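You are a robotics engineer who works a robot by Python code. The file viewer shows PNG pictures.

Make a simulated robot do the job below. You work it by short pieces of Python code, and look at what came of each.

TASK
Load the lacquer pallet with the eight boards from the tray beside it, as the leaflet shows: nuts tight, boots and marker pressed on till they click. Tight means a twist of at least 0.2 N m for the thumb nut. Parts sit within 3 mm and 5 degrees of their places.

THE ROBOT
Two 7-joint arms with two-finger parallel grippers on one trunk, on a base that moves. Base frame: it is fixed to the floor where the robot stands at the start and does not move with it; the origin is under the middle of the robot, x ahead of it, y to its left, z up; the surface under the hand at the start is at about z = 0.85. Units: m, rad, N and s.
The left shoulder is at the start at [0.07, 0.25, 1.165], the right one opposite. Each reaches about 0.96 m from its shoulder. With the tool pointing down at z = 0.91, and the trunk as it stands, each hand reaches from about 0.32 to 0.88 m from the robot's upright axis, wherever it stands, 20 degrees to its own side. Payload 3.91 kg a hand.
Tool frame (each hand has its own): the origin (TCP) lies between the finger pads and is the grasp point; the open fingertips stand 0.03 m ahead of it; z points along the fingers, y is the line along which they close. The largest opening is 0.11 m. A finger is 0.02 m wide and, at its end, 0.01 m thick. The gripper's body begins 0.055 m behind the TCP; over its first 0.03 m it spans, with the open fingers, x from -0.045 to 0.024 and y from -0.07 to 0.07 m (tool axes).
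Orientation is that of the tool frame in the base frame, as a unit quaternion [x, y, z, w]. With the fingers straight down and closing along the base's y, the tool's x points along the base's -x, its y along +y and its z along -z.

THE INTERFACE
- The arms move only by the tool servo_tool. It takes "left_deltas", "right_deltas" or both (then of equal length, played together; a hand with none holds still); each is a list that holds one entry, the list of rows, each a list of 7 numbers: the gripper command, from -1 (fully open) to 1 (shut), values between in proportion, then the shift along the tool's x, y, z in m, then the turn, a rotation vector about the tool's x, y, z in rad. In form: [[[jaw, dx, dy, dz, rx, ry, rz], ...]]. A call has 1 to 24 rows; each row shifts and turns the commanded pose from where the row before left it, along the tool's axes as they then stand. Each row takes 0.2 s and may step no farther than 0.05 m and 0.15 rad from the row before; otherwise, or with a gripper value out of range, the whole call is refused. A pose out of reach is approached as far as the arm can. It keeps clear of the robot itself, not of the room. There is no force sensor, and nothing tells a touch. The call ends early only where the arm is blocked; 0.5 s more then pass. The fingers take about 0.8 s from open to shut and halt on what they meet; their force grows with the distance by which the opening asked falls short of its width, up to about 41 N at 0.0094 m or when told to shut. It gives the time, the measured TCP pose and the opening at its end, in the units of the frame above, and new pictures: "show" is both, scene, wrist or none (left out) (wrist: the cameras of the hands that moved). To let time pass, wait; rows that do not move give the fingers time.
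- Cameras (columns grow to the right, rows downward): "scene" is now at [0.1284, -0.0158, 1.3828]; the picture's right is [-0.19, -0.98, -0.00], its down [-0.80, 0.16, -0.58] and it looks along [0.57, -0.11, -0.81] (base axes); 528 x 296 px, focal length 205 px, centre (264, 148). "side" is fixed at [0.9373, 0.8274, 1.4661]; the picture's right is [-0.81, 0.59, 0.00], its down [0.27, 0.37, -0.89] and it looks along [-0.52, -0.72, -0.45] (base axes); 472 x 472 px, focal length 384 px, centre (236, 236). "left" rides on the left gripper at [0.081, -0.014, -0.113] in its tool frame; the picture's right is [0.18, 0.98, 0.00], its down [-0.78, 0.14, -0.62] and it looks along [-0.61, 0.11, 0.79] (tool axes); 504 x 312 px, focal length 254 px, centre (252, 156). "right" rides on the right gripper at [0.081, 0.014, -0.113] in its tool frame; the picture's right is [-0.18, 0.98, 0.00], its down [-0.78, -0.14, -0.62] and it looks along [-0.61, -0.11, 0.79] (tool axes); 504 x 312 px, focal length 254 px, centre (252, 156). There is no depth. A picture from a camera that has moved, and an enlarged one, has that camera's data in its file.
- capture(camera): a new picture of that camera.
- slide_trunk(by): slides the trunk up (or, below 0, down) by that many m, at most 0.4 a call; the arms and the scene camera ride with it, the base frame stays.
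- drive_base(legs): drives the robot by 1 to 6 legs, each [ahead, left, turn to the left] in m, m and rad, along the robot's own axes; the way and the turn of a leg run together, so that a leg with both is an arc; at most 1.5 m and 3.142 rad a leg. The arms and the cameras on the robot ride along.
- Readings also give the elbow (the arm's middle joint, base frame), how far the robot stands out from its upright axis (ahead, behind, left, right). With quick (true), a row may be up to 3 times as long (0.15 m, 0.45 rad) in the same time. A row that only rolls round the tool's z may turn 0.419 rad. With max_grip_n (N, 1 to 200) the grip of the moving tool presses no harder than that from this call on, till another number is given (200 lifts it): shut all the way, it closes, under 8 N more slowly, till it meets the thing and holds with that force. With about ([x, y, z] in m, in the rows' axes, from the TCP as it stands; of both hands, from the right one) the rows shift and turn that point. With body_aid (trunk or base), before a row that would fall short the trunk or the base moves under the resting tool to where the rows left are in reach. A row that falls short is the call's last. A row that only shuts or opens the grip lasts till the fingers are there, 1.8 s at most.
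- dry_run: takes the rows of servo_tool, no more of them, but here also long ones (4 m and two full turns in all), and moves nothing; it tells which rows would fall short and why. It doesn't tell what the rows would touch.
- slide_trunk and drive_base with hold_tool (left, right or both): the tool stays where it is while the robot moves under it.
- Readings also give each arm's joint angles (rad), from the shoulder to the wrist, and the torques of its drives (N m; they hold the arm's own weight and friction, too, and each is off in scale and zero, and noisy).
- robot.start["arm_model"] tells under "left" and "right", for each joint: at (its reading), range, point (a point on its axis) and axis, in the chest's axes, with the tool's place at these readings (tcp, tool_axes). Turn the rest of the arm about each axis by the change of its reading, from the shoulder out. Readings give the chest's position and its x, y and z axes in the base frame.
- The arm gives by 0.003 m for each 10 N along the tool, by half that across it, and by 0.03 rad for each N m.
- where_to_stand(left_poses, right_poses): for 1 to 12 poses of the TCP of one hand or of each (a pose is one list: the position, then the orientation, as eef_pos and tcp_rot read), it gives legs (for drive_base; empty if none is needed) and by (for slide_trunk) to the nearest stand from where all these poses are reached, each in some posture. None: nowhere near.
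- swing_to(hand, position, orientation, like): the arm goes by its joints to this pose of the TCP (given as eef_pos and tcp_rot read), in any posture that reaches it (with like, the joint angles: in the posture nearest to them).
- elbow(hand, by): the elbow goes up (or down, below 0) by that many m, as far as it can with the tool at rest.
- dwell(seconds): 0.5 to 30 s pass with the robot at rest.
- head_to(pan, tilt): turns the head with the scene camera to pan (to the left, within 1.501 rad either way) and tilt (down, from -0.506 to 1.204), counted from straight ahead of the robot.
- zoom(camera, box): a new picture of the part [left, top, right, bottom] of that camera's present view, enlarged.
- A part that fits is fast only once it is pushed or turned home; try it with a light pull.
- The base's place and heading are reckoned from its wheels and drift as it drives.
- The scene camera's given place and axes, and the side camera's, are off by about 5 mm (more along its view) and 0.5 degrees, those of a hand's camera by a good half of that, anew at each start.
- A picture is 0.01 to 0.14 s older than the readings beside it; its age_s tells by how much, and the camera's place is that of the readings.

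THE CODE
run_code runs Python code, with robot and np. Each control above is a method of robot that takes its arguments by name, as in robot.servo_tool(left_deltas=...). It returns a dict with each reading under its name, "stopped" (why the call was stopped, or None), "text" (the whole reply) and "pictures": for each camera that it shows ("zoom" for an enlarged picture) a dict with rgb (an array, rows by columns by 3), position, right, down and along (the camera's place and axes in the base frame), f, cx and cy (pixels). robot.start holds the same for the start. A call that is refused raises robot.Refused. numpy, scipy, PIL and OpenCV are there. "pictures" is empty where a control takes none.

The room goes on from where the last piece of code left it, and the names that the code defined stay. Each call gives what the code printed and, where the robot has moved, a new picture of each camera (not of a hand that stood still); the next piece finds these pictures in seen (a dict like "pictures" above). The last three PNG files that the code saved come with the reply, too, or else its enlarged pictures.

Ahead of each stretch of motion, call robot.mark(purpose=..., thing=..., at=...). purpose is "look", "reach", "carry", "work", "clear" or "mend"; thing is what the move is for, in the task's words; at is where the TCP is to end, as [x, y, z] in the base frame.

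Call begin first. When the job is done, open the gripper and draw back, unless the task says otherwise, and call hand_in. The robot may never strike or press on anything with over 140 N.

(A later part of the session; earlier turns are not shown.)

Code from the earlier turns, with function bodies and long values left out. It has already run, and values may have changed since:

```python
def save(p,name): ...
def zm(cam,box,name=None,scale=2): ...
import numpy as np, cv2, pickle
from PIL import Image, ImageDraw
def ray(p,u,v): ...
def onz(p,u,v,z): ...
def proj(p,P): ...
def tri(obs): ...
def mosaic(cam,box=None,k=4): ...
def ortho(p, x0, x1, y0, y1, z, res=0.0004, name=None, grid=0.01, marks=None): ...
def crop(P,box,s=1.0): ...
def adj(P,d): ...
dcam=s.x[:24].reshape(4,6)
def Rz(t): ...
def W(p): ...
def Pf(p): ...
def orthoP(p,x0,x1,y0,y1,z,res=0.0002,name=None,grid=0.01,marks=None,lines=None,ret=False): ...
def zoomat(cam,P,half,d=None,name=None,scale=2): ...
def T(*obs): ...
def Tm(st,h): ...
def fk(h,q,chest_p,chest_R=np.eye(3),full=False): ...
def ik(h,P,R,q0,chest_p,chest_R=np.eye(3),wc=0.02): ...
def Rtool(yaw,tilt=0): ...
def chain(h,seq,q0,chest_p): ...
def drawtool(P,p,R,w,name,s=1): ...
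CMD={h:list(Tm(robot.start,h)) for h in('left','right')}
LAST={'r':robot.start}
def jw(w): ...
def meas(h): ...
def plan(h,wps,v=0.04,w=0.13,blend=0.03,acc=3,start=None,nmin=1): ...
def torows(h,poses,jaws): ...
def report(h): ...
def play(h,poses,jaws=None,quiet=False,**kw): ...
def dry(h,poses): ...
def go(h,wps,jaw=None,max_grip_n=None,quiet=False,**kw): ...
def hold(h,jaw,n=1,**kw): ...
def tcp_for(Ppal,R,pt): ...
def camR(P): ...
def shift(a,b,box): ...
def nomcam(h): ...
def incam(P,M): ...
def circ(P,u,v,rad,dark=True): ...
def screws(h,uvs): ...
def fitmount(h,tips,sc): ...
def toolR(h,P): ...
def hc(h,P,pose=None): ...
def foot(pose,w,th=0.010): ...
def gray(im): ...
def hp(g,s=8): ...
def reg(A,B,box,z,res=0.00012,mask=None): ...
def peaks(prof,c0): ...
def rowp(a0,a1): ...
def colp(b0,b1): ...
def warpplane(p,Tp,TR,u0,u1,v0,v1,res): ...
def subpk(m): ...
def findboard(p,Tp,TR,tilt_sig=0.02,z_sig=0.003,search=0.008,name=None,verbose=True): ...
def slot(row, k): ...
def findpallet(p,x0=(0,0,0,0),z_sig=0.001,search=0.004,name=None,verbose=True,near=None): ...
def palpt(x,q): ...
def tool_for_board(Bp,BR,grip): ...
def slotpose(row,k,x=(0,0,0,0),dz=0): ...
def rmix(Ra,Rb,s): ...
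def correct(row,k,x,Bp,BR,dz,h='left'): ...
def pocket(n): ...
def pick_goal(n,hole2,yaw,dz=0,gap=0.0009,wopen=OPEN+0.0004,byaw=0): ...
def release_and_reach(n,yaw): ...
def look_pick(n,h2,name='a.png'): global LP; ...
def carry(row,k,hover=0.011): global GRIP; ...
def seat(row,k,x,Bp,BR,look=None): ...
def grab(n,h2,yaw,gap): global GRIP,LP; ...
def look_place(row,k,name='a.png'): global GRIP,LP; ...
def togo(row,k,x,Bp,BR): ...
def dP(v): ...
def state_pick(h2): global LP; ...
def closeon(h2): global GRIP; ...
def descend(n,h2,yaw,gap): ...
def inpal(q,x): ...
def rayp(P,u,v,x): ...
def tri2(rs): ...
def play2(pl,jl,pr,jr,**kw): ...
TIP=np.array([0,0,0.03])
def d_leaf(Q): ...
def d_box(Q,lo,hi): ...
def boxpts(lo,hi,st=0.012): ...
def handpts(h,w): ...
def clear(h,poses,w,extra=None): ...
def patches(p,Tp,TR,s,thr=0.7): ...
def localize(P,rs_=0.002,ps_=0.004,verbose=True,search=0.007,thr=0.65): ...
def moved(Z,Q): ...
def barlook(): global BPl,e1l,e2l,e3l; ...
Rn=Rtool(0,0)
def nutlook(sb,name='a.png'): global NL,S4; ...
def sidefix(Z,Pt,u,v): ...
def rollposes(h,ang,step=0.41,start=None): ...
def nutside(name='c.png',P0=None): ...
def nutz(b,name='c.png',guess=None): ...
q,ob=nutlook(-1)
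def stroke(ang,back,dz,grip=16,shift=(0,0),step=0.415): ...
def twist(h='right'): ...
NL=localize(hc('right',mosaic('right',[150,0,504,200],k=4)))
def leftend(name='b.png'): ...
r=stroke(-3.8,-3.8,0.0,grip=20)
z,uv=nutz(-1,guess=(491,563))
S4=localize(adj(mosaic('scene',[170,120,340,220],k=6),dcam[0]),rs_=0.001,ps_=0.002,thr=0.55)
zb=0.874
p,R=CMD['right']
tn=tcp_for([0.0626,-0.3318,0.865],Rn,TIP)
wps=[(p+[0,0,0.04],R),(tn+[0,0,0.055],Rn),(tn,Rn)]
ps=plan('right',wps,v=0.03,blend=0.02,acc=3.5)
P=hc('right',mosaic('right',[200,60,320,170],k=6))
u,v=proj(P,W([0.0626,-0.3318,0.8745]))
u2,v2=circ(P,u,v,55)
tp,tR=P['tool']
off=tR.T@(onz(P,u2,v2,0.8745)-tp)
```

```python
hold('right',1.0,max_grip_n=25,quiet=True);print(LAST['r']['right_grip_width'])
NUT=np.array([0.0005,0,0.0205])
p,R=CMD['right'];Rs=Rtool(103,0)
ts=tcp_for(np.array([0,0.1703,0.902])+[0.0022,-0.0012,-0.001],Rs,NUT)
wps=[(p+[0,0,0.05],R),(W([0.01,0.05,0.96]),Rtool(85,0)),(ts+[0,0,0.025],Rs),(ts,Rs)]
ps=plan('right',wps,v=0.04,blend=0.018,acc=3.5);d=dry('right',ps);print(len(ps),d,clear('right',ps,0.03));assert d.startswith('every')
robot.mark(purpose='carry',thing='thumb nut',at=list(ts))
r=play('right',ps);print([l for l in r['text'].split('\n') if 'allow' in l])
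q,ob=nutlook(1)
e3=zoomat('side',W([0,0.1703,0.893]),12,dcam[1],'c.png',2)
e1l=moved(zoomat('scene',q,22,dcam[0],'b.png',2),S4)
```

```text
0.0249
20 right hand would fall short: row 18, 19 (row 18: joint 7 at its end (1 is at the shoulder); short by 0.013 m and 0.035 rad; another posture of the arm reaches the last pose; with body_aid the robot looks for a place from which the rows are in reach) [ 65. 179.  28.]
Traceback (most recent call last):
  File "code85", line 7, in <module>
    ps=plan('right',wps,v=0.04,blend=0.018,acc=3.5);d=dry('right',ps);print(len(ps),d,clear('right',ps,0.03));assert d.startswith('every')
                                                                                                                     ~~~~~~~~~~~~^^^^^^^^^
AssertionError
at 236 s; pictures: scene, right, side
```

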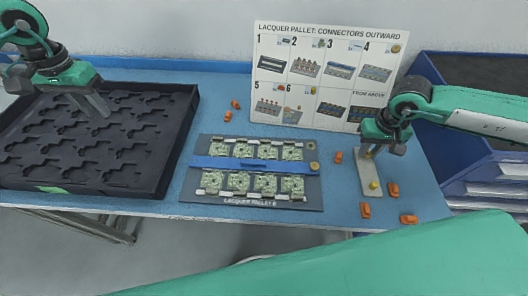

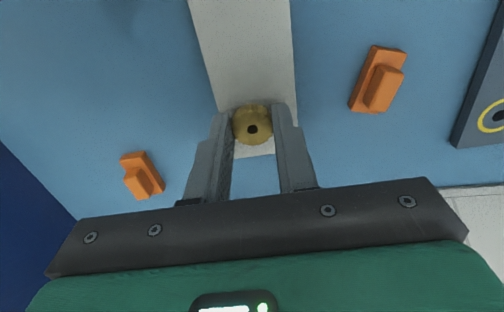

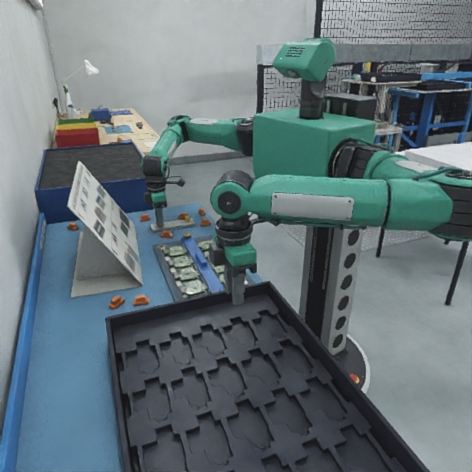

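```python
Rs=Rtool(88,0)
ts=tcp_for(np.array([0,0.1703,0.902])+[0.0022,-0.0012,-0.001],Rs,NUT)
wps=[(p+[0,0,0.05],R),(W([0.01,0.05,0.96]),Rtool(72,0)),(ts+[0,0,0.025],Rs),(ts,Rs)]
ps=plan('right',wps,v=0.04,blend=0.018,acc=3.5);d=dry('right',ps);print(len(ps),d,clear('right',ps,0.03));assert d.startswith('every')
robot.mark(purpose='carry',thing='thumb nut',at=list(ts))
r=play('right',ps);print([l for l in r['text'].split('\n') if 'allow' in l])
q,ob=nutlook(1)
e3=zoomat('side',W([0,0.1703,0.893]),12,dcam[1],'c.png',2)
e1l=moved(zoomat('scene',q,22,dcam[0],'b.png',2),S4)
```

```text
18 every row is in reach [ 65. 179.  33.]
t240.4 right tcp(P) [ -1.4 169.1 921.9] err(P,mm) [-3.65 -0.47  0.4 ] rot [-0.0025 -0.0031  0.0035] w 0.0249 q [ 1.43  0.05 -1.55  1.67 -1.72  1.6  -2.8 ] 
["right joints allow a turn about the tool's z of: [5.934, -0.175]"]
 loc: boards 2 n 24 rms 0.08 shift [-4.81  1.96  0.63] rot [ 0.0001 -0.0006  0.0009] tool true-cmd [-4.82  1.99  0.65]
nut top by hand [ -3.39 169.98 901.65] in tool [ 1.57  0.78 20.5 ] axis [-0.0025  0.0027  1.    ]
 loc: boards 8 n 184 rms 0.09 shift [ 0.39  0.26 -0.57] rot [-0.0003 -0.0001  0.0007]
at 240 s; pictures: scene, right, side, a.png, c.png, b.png
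```

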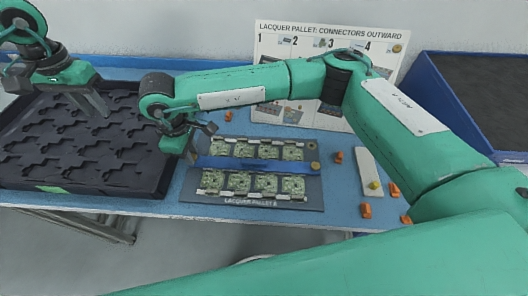

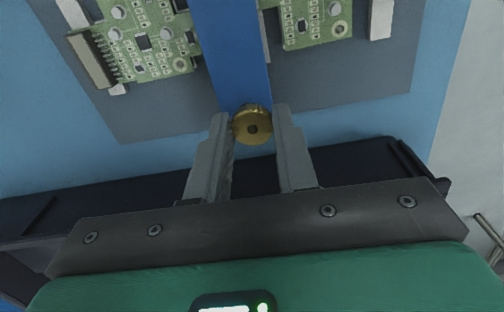

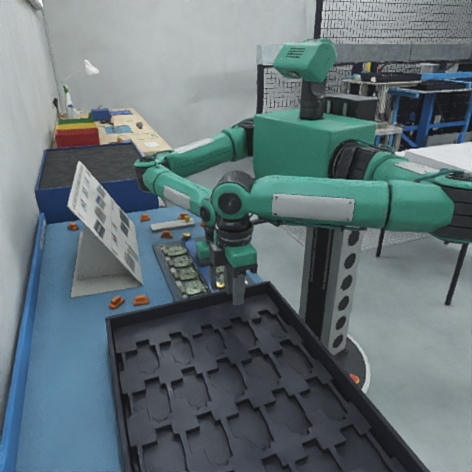

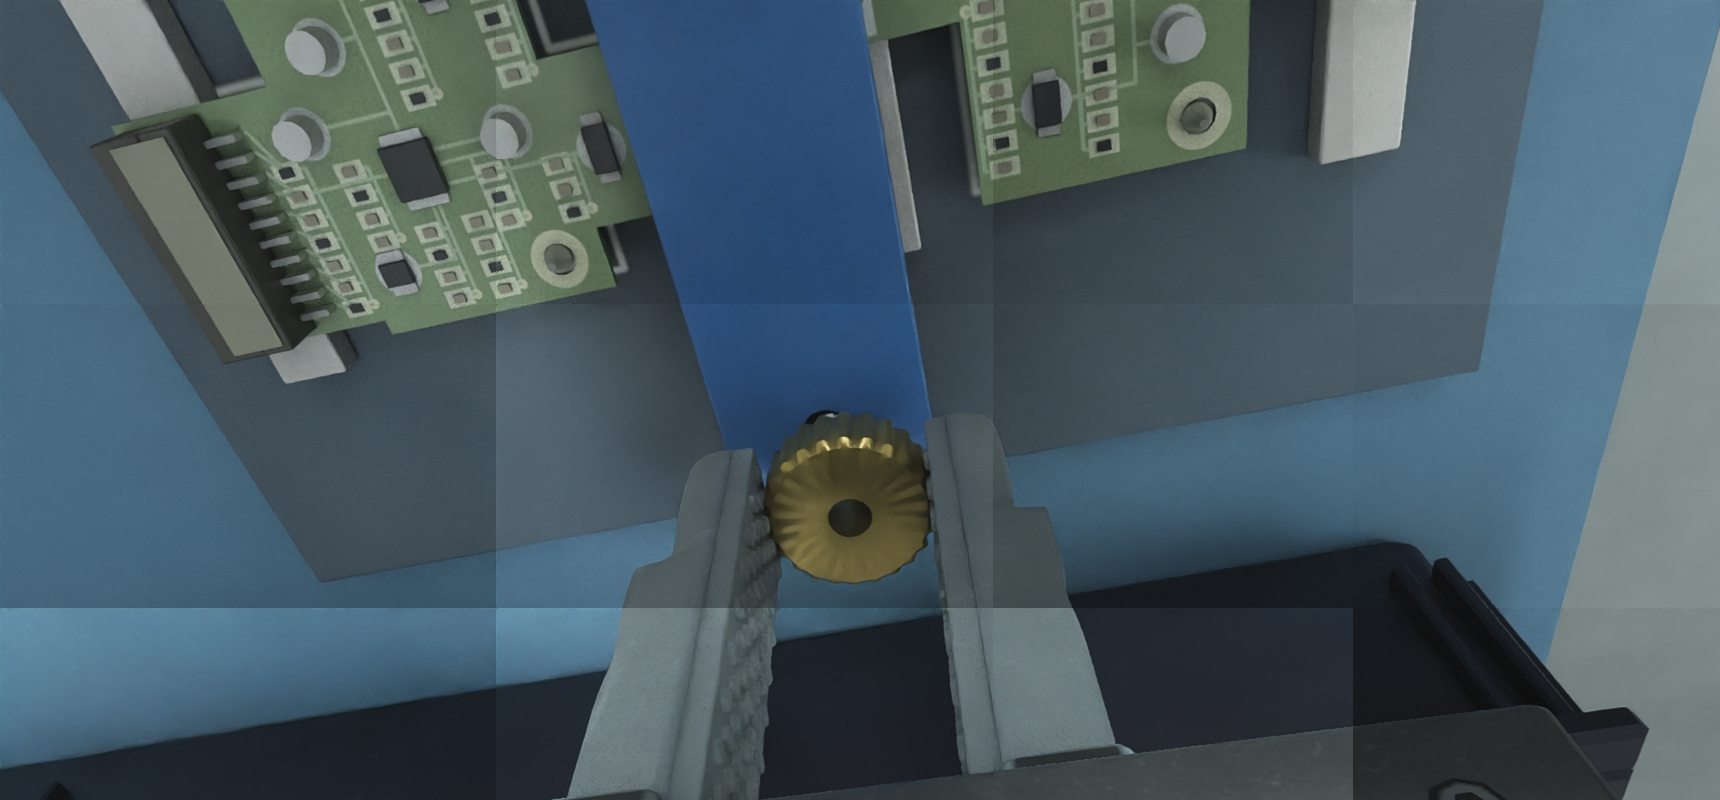

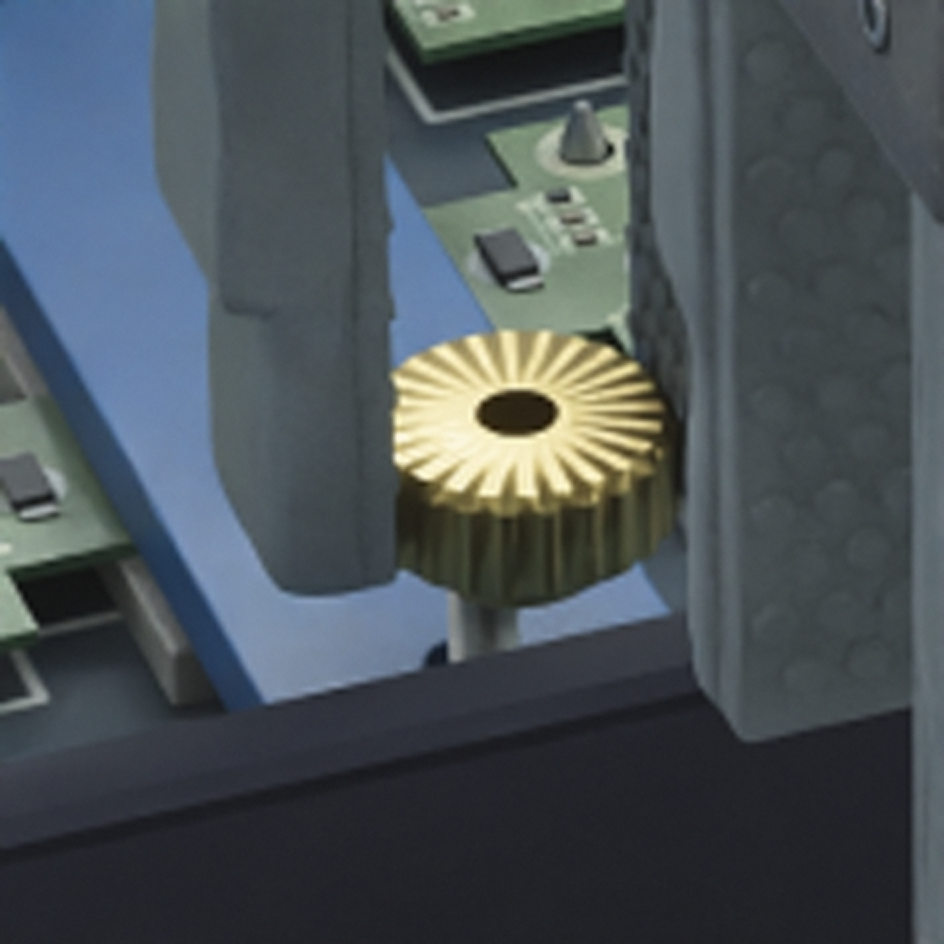

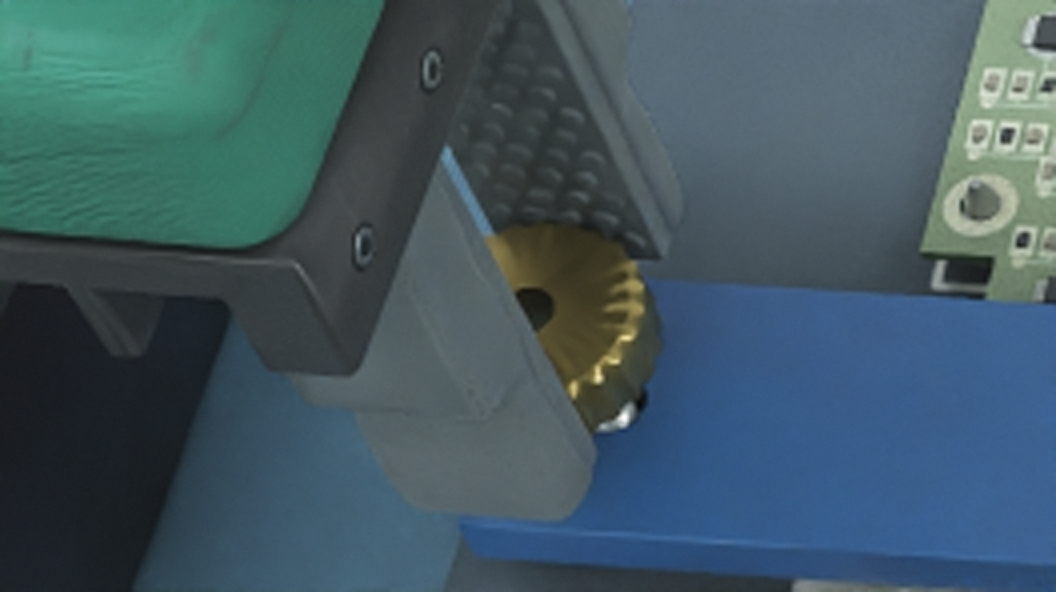

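```python
ZL=sidefix(e3,W([0,0.1703,0.8838]),483,569)
X,e=tri([(NL,850,517.5),(ZL,517,413)]);tp,tR=NL['tool'];print(Pf(X)*1000,e,tR.T@(X-tp)*1000)
print('scene',Pf(onz(e1l,528,311,X[2]))*1000)
NUT=tR.T@(X-tp);dq=np.array([0.0001,0.1703,0])-Pf(X);dq[2]=0
p,R=CMD['right']
t=p+dP(dq)+[0,0,0.8975-X[2]-0.0025]
robot.mark(purpose='carry',thing='thumb nut',at=list(t))
go('right',[(p+dP(dq)+[0,0,-0.001],R),(t,R)],v=0.002,blend=0.0008,acc=1.5)
def nutL(name='c.png',guess=(483,470)):
    Z=zoomat('side',W([0,0.1703,0.893]),12,dcam[1],name,2);Z['cx'],Z['cy']=ZL['cx'],ZL['cy']
    u,v=circ(Z,*guess,55);o,d=ray(Z,u,v);s=(W([0,0.1703,0])-o)[:2]@d[:2]/(d[:2]@d[:2]);X=Pf(o+s*d)
    return X*1000,(u,v)
print(nutL(guess=(480,440)))
NL=localize(hc('right',mosaic('right',[40,0,470,200],k=4)));tp,tR=NL['tool'];print(Pf(tp+tR@NUT)*1000)
```

```text
side shift px 2.062713222966522 -12.126313388955168
[ -2.5955 172.2698 899.8909] [0.1, 0.1] [-0.7421  0.0688 22.2553]
scene [ -2.2968 171.9468 899.8909]
t241.6 right tcp(P) [  0.1 168.8 917.6] err(P,mm) [-4.81  1.18  0.99] rot [-0.0028 -0.0003  0.0035] w 0.0249 q [ 1.42  0.06 -1.56  1.66 -1.72  1.59 -2.81] 
(array([  0.559 , 170.1174, 895.3747]), (np.float64(472.21628100209045), np.float64(452.8965234135437)))
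 loc: boards 2 n 25 rms 0.08 shift [-4.22  1.81  0.75] rot [ 0.0002 -0.0005  0.0009] tool true-cmd [-4.24  1.84  0.77]
[  0.638  170.1361 895.1253]
at 242 s; pictures: scene, right, side, c.png
```

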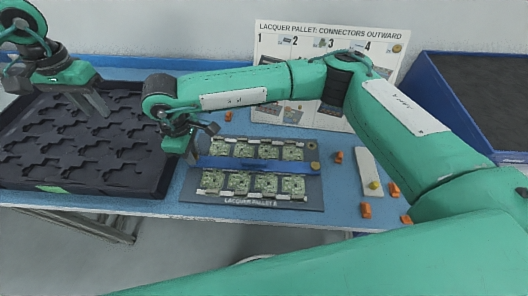

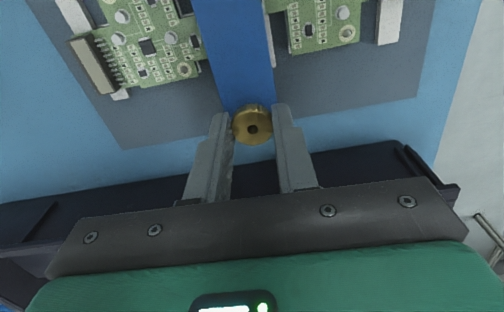

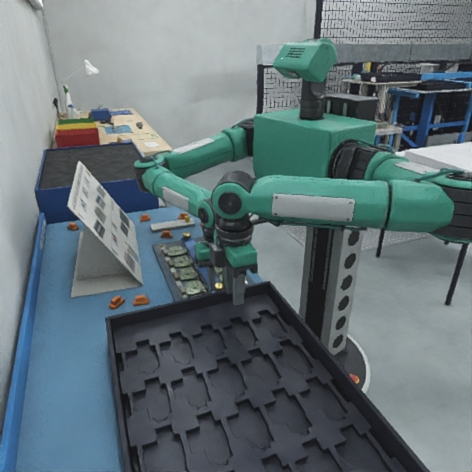

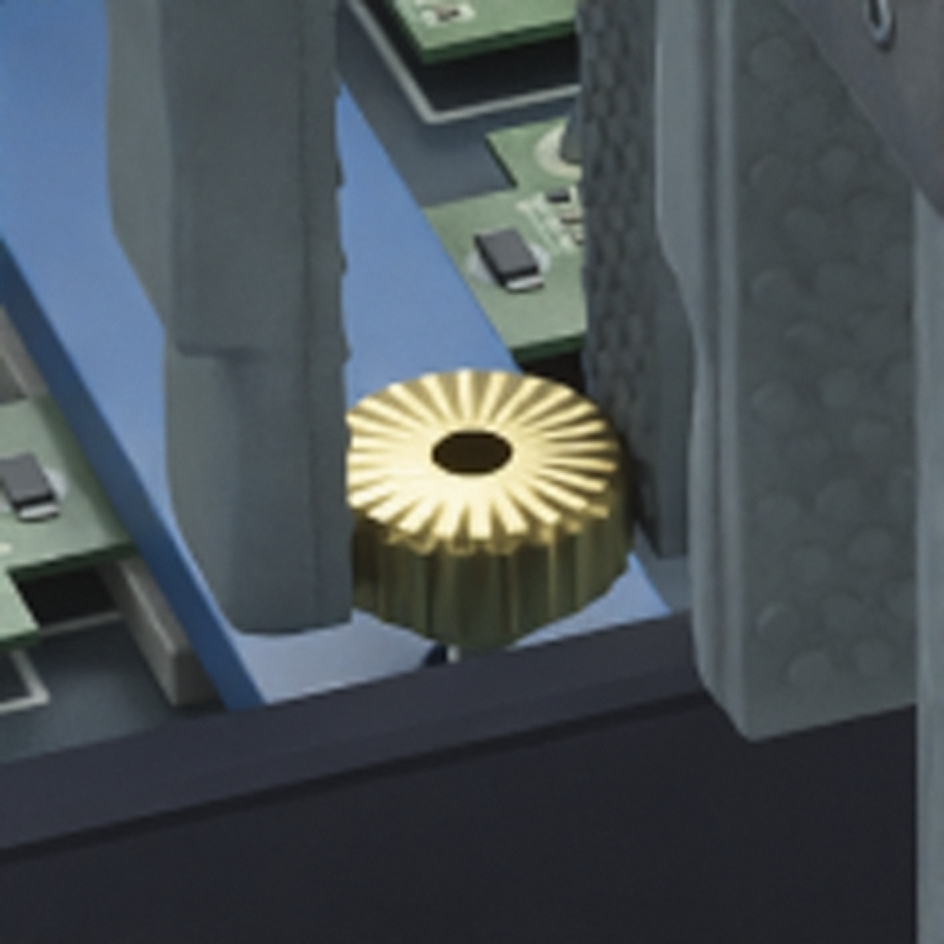

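```python
p,R=CMD['right'];p1=p+dP([-0.0004,0,-0.005])
robot.mark(purpose='work',thing='thumb nut',at=list(p1))
ps=plan('right',[(p1,R)],v=0.003,acc=1)
ps+=rollposes('right',5.65,0.38,start=ps[-1]);d=dry('right',ps);print(d);assert d.startswith('every')
r=play('right',ps);print([l for l in r['text'].split('\n') if 'allow' in l],twist())
print(nutL(guess=(478,490)))
NL=localize(hc('right',mosaic('right',[40,0,470,200],k=4)));tp,tR=NL['tool'];print(Pf(tp+tR@NUT)*1000)
```

```text
every row is in reach
t245.8 right tcp(P) [  1.6 166.4 913.8] err(P,mm) [-2.94 -1.22  2.19] rot [ 0.0019 -0.0007  0.0039] w 0.0244 q [ 1.25  0.04 -1.38  1.66 -1.89  1.76  2.79] 
["right joints allow a turn about the tool's z of: [0.349, -5.76]"] (0.22, 0.0039082292357784905)
(array([ -0.1803, 170.3591, 893.1683]), (np.float64(482.20203168672435), np.float64(474.8931184320918)))
 loc: boards 2 n 30 rms 0.10 shift [-3.53  1.93  2.33] rot [-0.0001  0.0006  0.0042] tool true-cmd [-3.91  1.78  2.34]
[  0.1284 170.0278 891.6998]
at 246 s; pictures: scene, right, side, c.png
```

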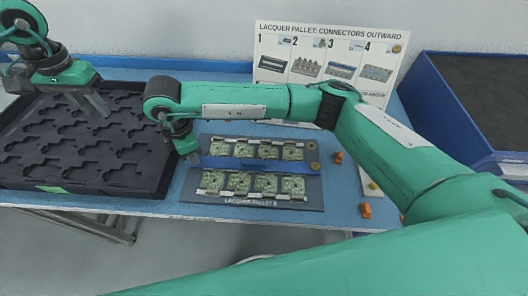

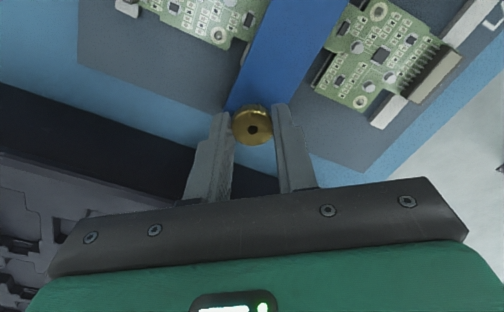

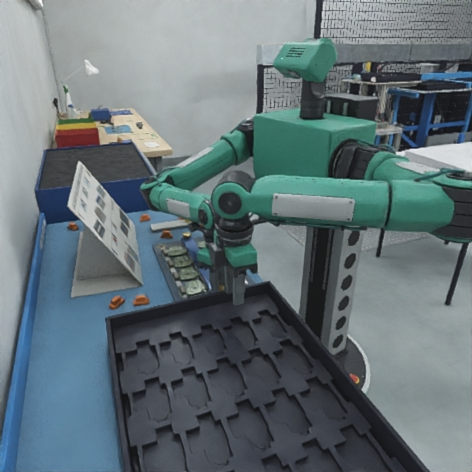

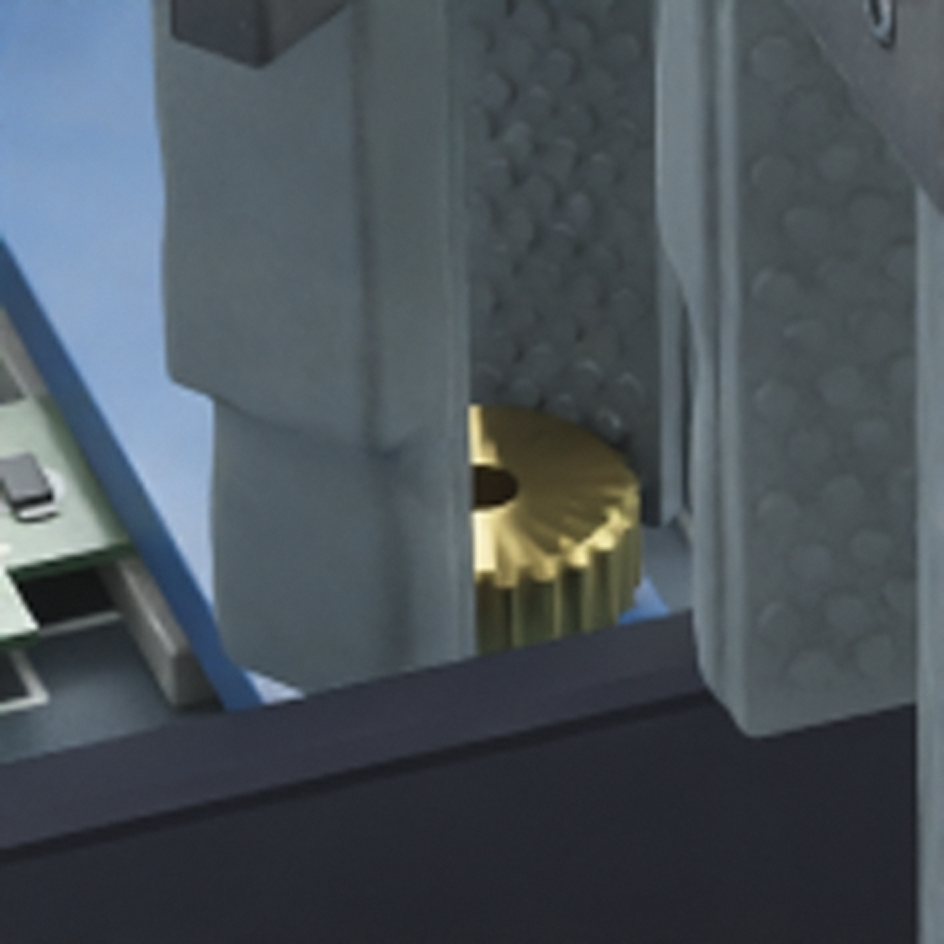

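```python
def rewind(back,dz):
    hold('right',jw(0.034),quiet=True)
    p,R=CMD['right'];ps=rollposes('right',-back,0.415)
    if dz: ps=ps+[(p+[0,0,dz],ps[-1][1])]
    play('right',ps,quiet=True)
def turn(ang,grip=None,step=0.415):
    if grip: hold('right',1.0,max_grip_n=grip,quiet=True)
    return play('right',rollposes('right',ang,step))
robot.mark(purpose='work',thing='thumb nut',at=list(CMD['right'][0]+[0,0,-0.002]))
gv=486
for i in range(3):
    rewind(5.65,0 if i==0 else -0.0009)
    X,uv=nutL(guess=(480,gv));gv=uv[1]+9;print('nut',X,twist())
    turn(5.65,16);print(twist())
rewind(5.65,-0.0009);X,uv=nutL(guess=(480,gv));print('nut',X,twist())
```

```text
nut [  0.1015 170.2668 891.9737] (0.31, 0.006262515383614462)
t254.1 right tcp(P) [  0.9 166.6 911.1] err(P,mm) [-3.62 -0.99 -0.51] rot [ 0.0017 -0.007   0.0023] w 0.0246 q [ 1.26  0.04 -1.4   1.67 -1.88  1.75  2.8 ] 
(0.24, 0.0022751791626376)
nut [  0.1938 170.2366 891.0429] (0.26, 0.010664489600241026)
t262.2 right tcp(P) [  2.1 168.4 912.4] err(P,mm) [-2.44  0.78  1.69] rot [ 0.0005 -0.0044  0.0039] w 0.0252 q [ 1.26  0.04 -1.4   1.66 -1.87  1.74  2.8 ] 
(0.23, 0.003908224018481588)
nut [  0.2361 170.2228 890.1422] (0.27, 0.01186295892008952)
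t270.6 right tcp(P) [ -0.9 170.2 911.9] err(P,mm) [-5.4   2.57  2.09] rot [-0.0005  0.0044  0.0067] w 0.0246 q [ 1.27  0.04 -1.41  1.66 -1.86  1.73  2.8 ] 
(0.21, 0.0066969393554840015)
nut [  0.2294 170.225  889.263 ] (0.29, 0.007866183472322773)
at 275 s; pictures: scene, right, side, c.png
```

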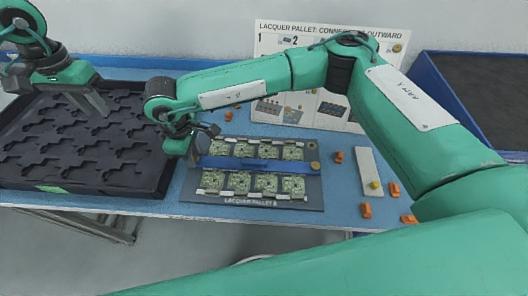

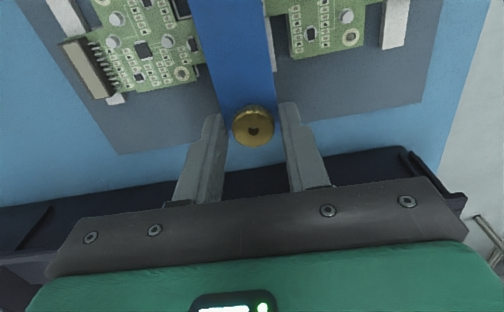

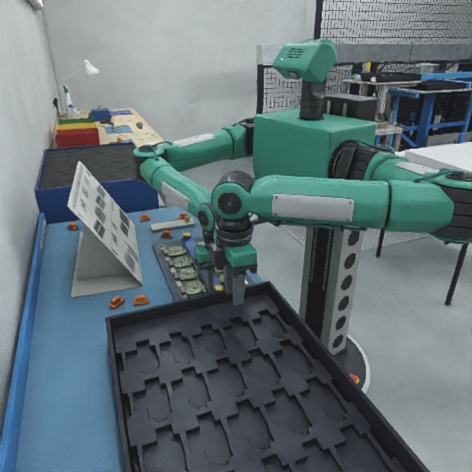

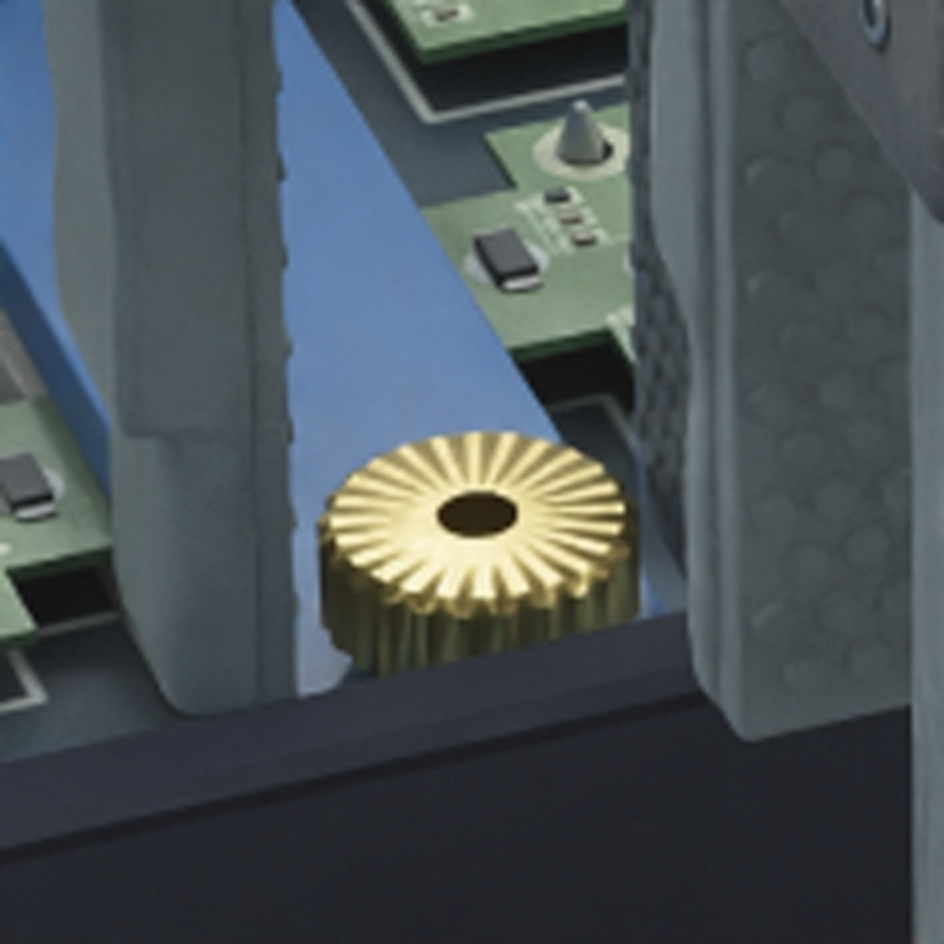

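```python
turn(5.65,20);print(twist())
rewind(5.65,-0.0008);X,uv=nutL(guess=(480,gv+9));print('nut',X,twist())
hold('right',1.0,max_grip_n=30,quiet=True);print(twist())
tot=0
while tot<5.5:
    turn(0.94,None,0.3);tot+=0.94;print(round(tot,2),twist())
    if twist()[0]>0.45: break
NL=localize(hc('right',mosaic('right',[40,0,470,200],k=4)));save(NL,'a.png')
```

```text
t278.8 right tcp(P) [  0.2 167.5 910.7] err(P,mm) [-4.36 -0.15  1.79] rot [-0.0021 -0.0056  0.0123] w 0.0246 q [ 1.26  0.04 -1.41  1.66 -1.88  1.74  2.79] 
(0.42, 0.01227030936858458)
nut [  0.2247 170.2265 888.461 ] (0.23, 0.0034640125496894253)
(0.26, 0.00346401370432748)
t284.9 right tcp(P) [ -0.4 168.  910.6] err(P,mm) [-4.9   0.33  2.49] rot [ 0.0027 -0.001   0.0122] w 0.0245 q [ 1.48  0.06 -1.65  1.66 -1.67  1.5  -1.87] 
0.94 (0.5, 0.012214198734493368)
 loc: boards 3 n 44 rms 0.09 shift [-4.86  1.71  1.34] rot [0.0009 0.0003 0.0016] tool true-cmd [-4.95  1.93  1.35]
at 285 s; pictures: scene, right, side, c.png, a.png
```

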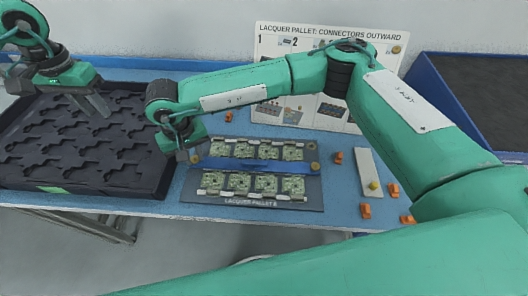

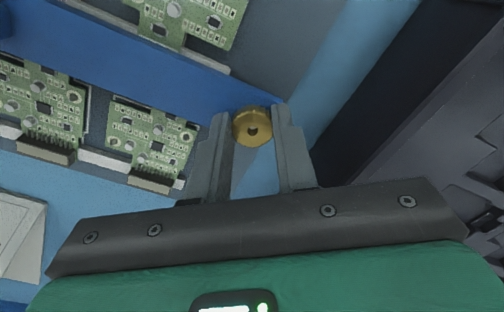

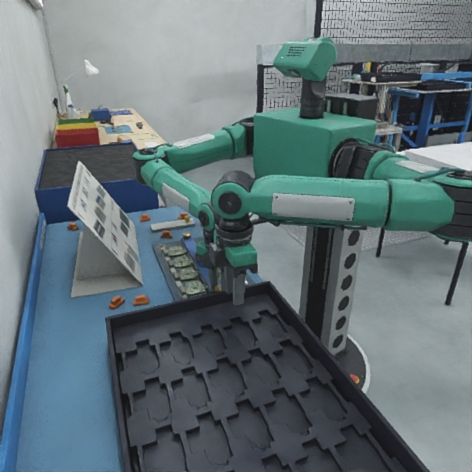

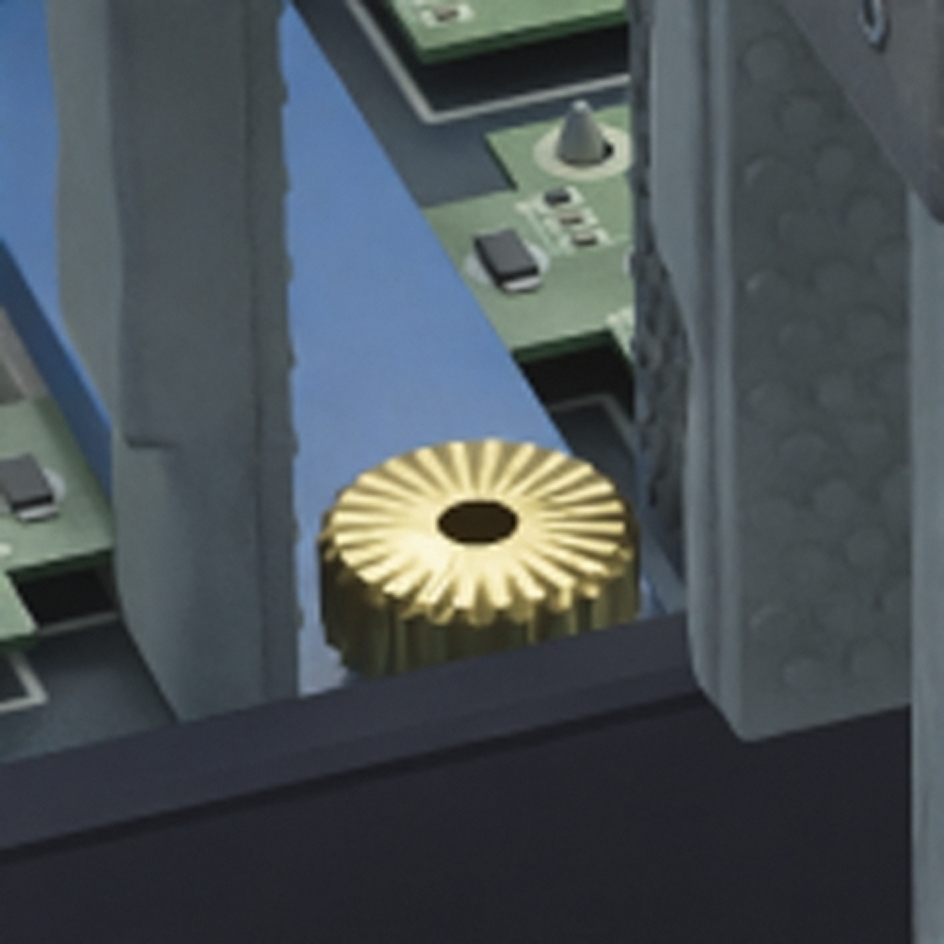

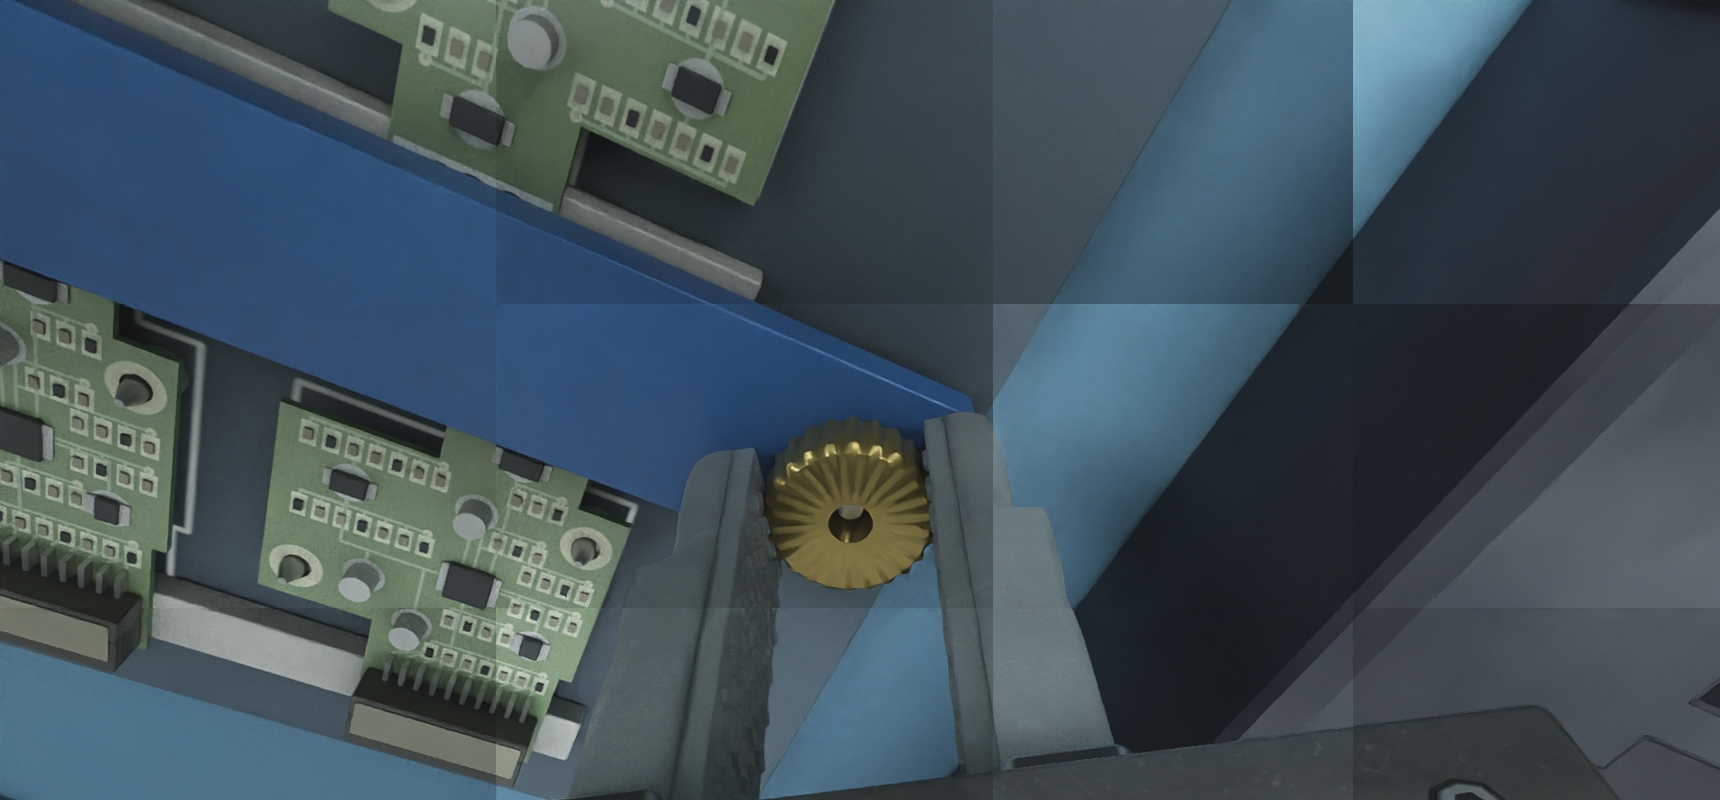

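```python
robot.mark(purpose='work',thing='thumb nut',at=list(CMD['right'][0]))
def knurl(P):
    tp,tR=P['tool'];u,v=proj(P,tp+tR@[0,0,0.0205]);return u,v
K0=hc('right',mosaic('right',[220,95,290,160],k=6))
r=play('right',rollposes('right',0.5,0.15),1.0,max_grip_n=200);print(twist())
K1=hc('right',mosaic('right',[220,95,290,160],k=6))
Image.fromarray(np.hstack([K0['rgb'],K1['rgb']])).resize((1680,780)).save('a.png')
```

```text
t286.4 right tcp(P) [  0.2 168.4 910. ] err(P,mm) [-4.31  0.8   1.89] rot [ 0.0007 -0.0039  0.0083] w 0.0249 q [ 1.47  0.05 -1.63  1.66 -1.68  1.51 -1.37] 
(0.54, 0.008316704902438899)
at 286 s; pictures: scene, right, side, a.png
```

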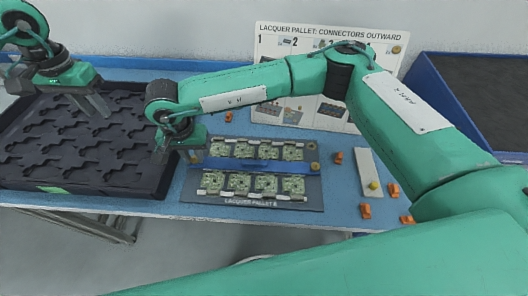

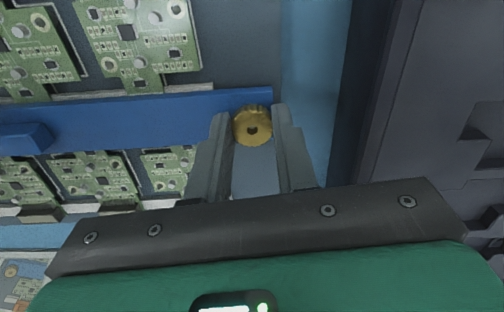

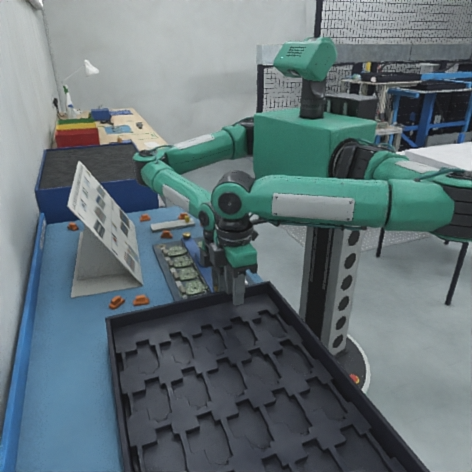

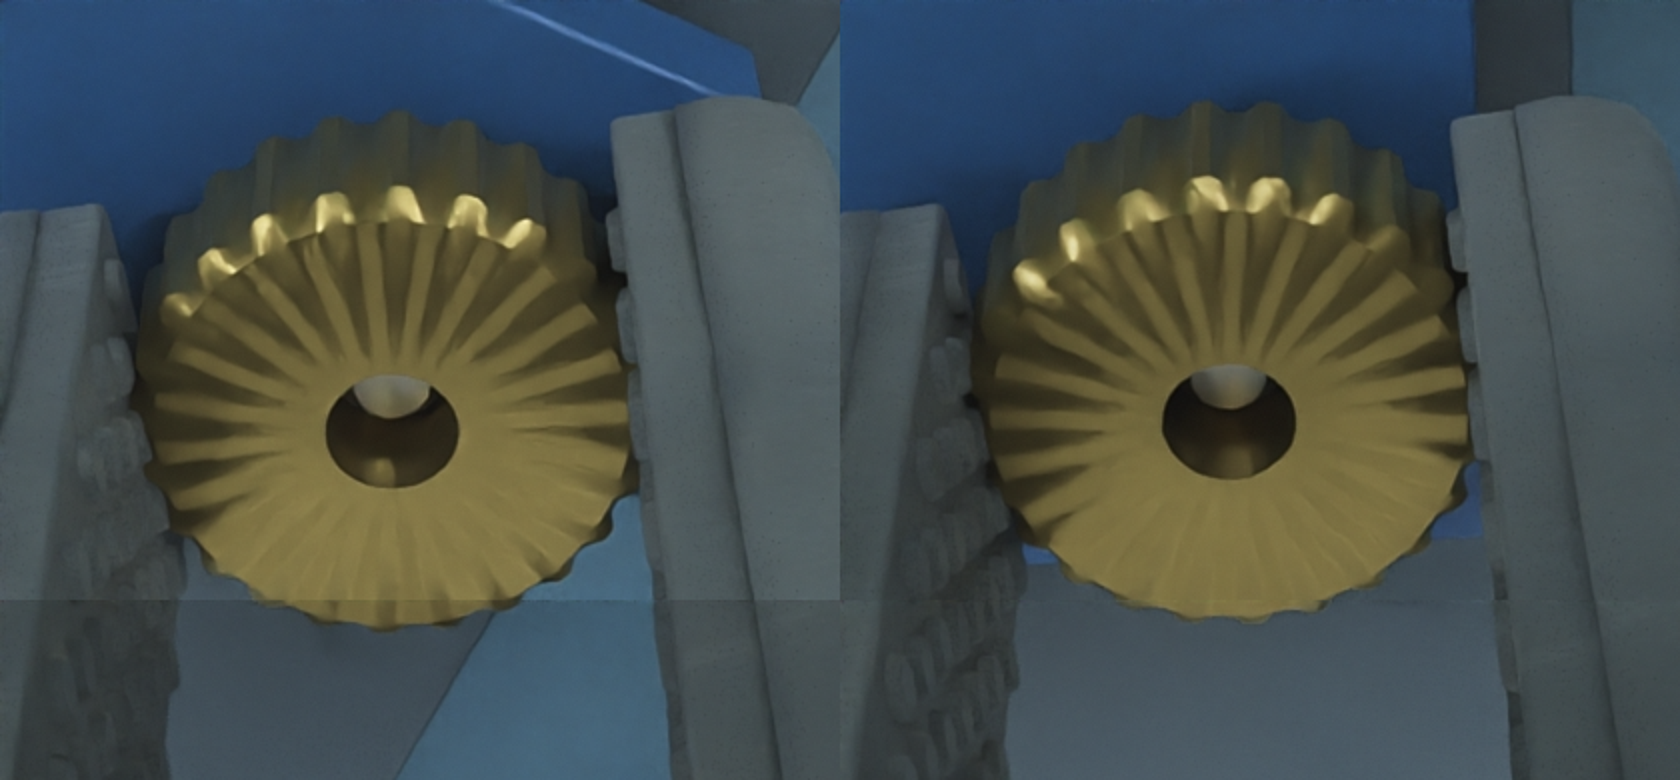

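```python
p,R=CMD['right']
robot.mark(purpose='clear',thing='thumb nut',at=list(p+[0,0,0.04]))
hold('right',jw(0.036),quiet=True)
Rs=Rtool(73,0);ts=W([0.002,-0.1712,0.9084])
wps=[(p+[0,0,0.04],R),(ts+[0,0,0.04],Rs),(ts,Rs)]
ps=plan('right',wps,v=0.04,blend=0.018,acc=3.5);d=dry('right',ps);print(len(ps),d,clear('right',ps,0.036));assert d.startswith('every')
robot.mark(purpose='reach',thing='thumb nut',at=list(ts))
r=play('right',ps);print([l for l in r['text'].split('\n') if 'allow' in l],twist())
print('left nut',nutL('a.png',guess=(478,524)))
print('right nut',nutz(-1,guess=(491,563)))
NL=localize(hc('right',mosaic('right',[40,0,470,200],k=4)));print(Pf(NL['tool'][0])*1000)
```

```text
14 every row is in reach [131. 308.  14.]
t290.8 right tcp(P) [   0.2 -171.3  909.5] err(P,mm) [-1.78 -0.09  1.1 ] rot [ 0.0013 -0.0043  0.0015] w 0.0356 q [ 1.44  0.97 -1.66  2.38 -1.77  1.49 -2.73] 
["right joints allow a turn about the tool's z of: [5.76, -0.175]"] (0.21, 0.0014863887204255286)
left nut (array([  0.1918, 170.2372, 888.4699]), (np.float64(478.6093472506429), np.float64(522.3503801603243)))
right nut (np.float64(0.8901913282824035), (np.float64(490.620515477614), np.float64(563.5796173774412)))
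 loc: boards 3 n 28 rms 0.09 shift [-2.24  1.08  0.31] rot [ 0.0014 -0.0004  0.0021] tool true-cmd [-2.35  1.31  0.43]
[  -0.3454 -169.8857  908.8291]
at 291 s; pictures: scene, right, side, a.png, c.png
```

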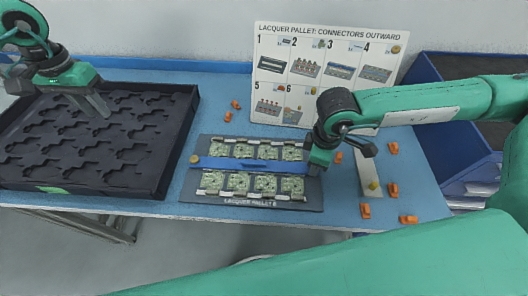

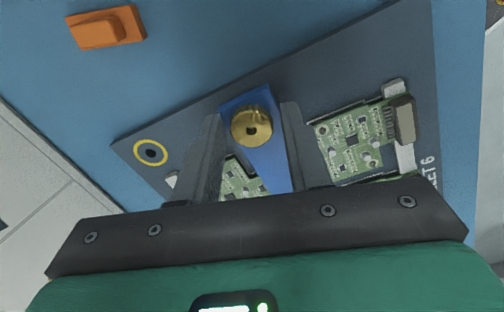

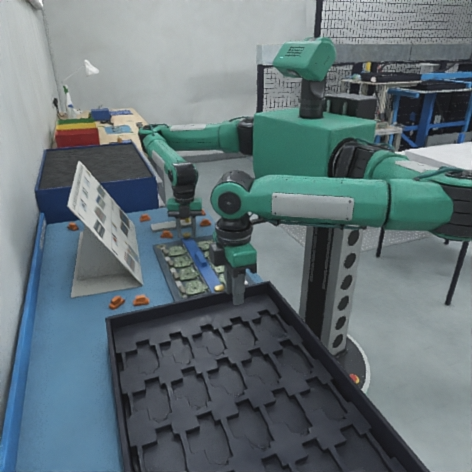

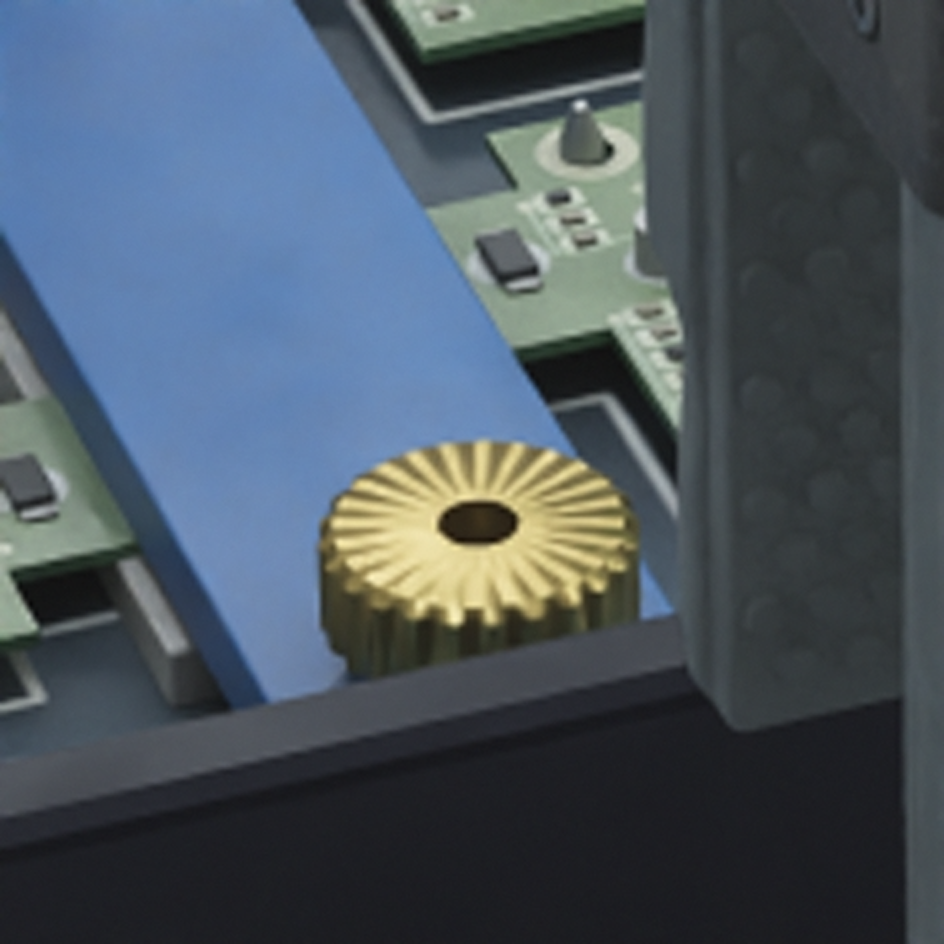

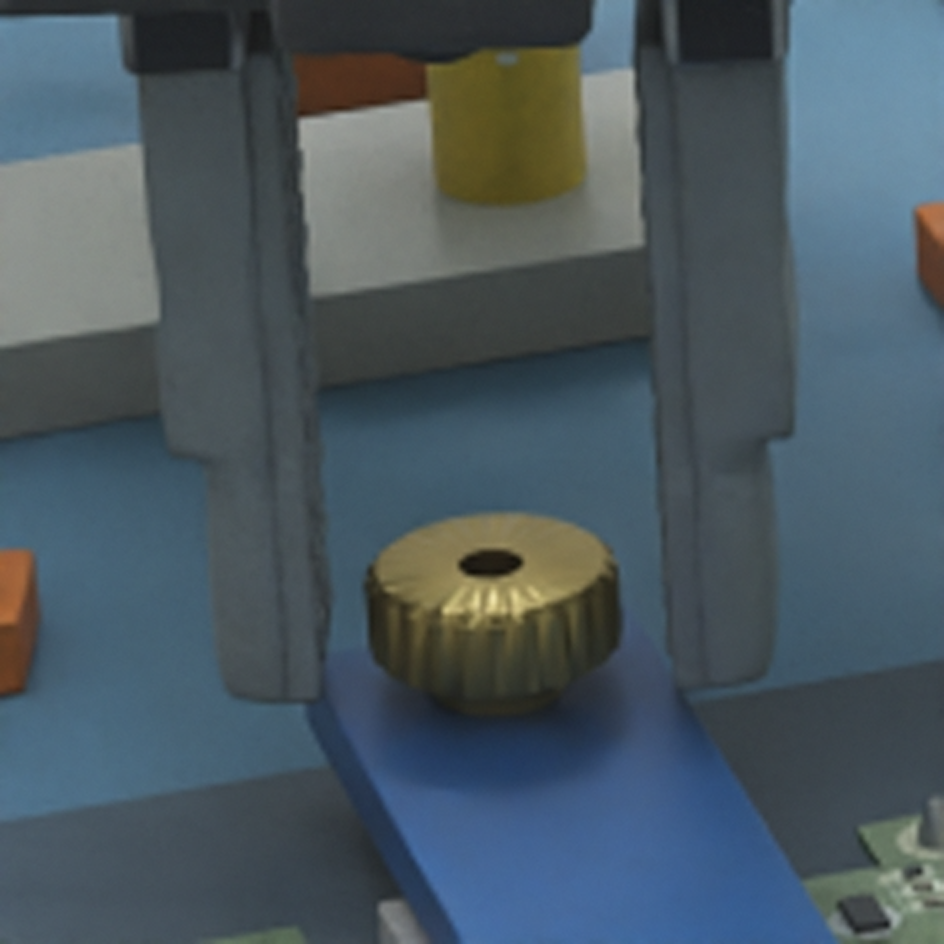

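```python
robot.mark(purpose='work',thing='thumb nut',at=list(CMD['right'][0]))
turn(4.4,200);print(twist());tot=4.4
while tot<5.6 and twist()[0]<0.5:
    turn(0.6,None,0.2);tot+=0.6;print(round(tot,2),twist())
print('right nut',nutz(-1,guess=(491,570)))
```

```text
t294.1 right tcp(P) [   0.6 -170.8  909. ] err(P,mm) [-1.41  0.42  0.6 ] rot [-0.004  -0.0006  0.0061] w 0.0245 q [ 1.28  0.97 -1.46  2.38 -1.78  1.6   1.64] 
(0.32, 0.006142932455564573)
t295.5 right tcp(P) [  -0.7 -171.4  910.1] err(P,mm) [-2.68 -0.23  1.7 ] rot [-0.0066 -0.003   0.0062] w 0.0245 q [ 1.23  0.96 -1.41  2.38 -1.79  1.63  2.24] 
5.0 (0.47, 0.006158445329018099)
t297.1 right tcp(P) [  -0.7 -171.7  910.2] err(P,mm) [-2.7  -0.55  1.8 ] rot [-0.0045 -0.      0.0103] w 0.0245 q [ 1.2   0.96 -1.38  2.38 -1.8   1.65  2.82] 
5.6 (0.7, 0.010325462251727709)
right nut (np.float64(0.8896130715078426), (np.float64(492.5927322675852), np.float64(568.6220164516122)))
at 297 s; pictures: scene, right, side, c.png
```

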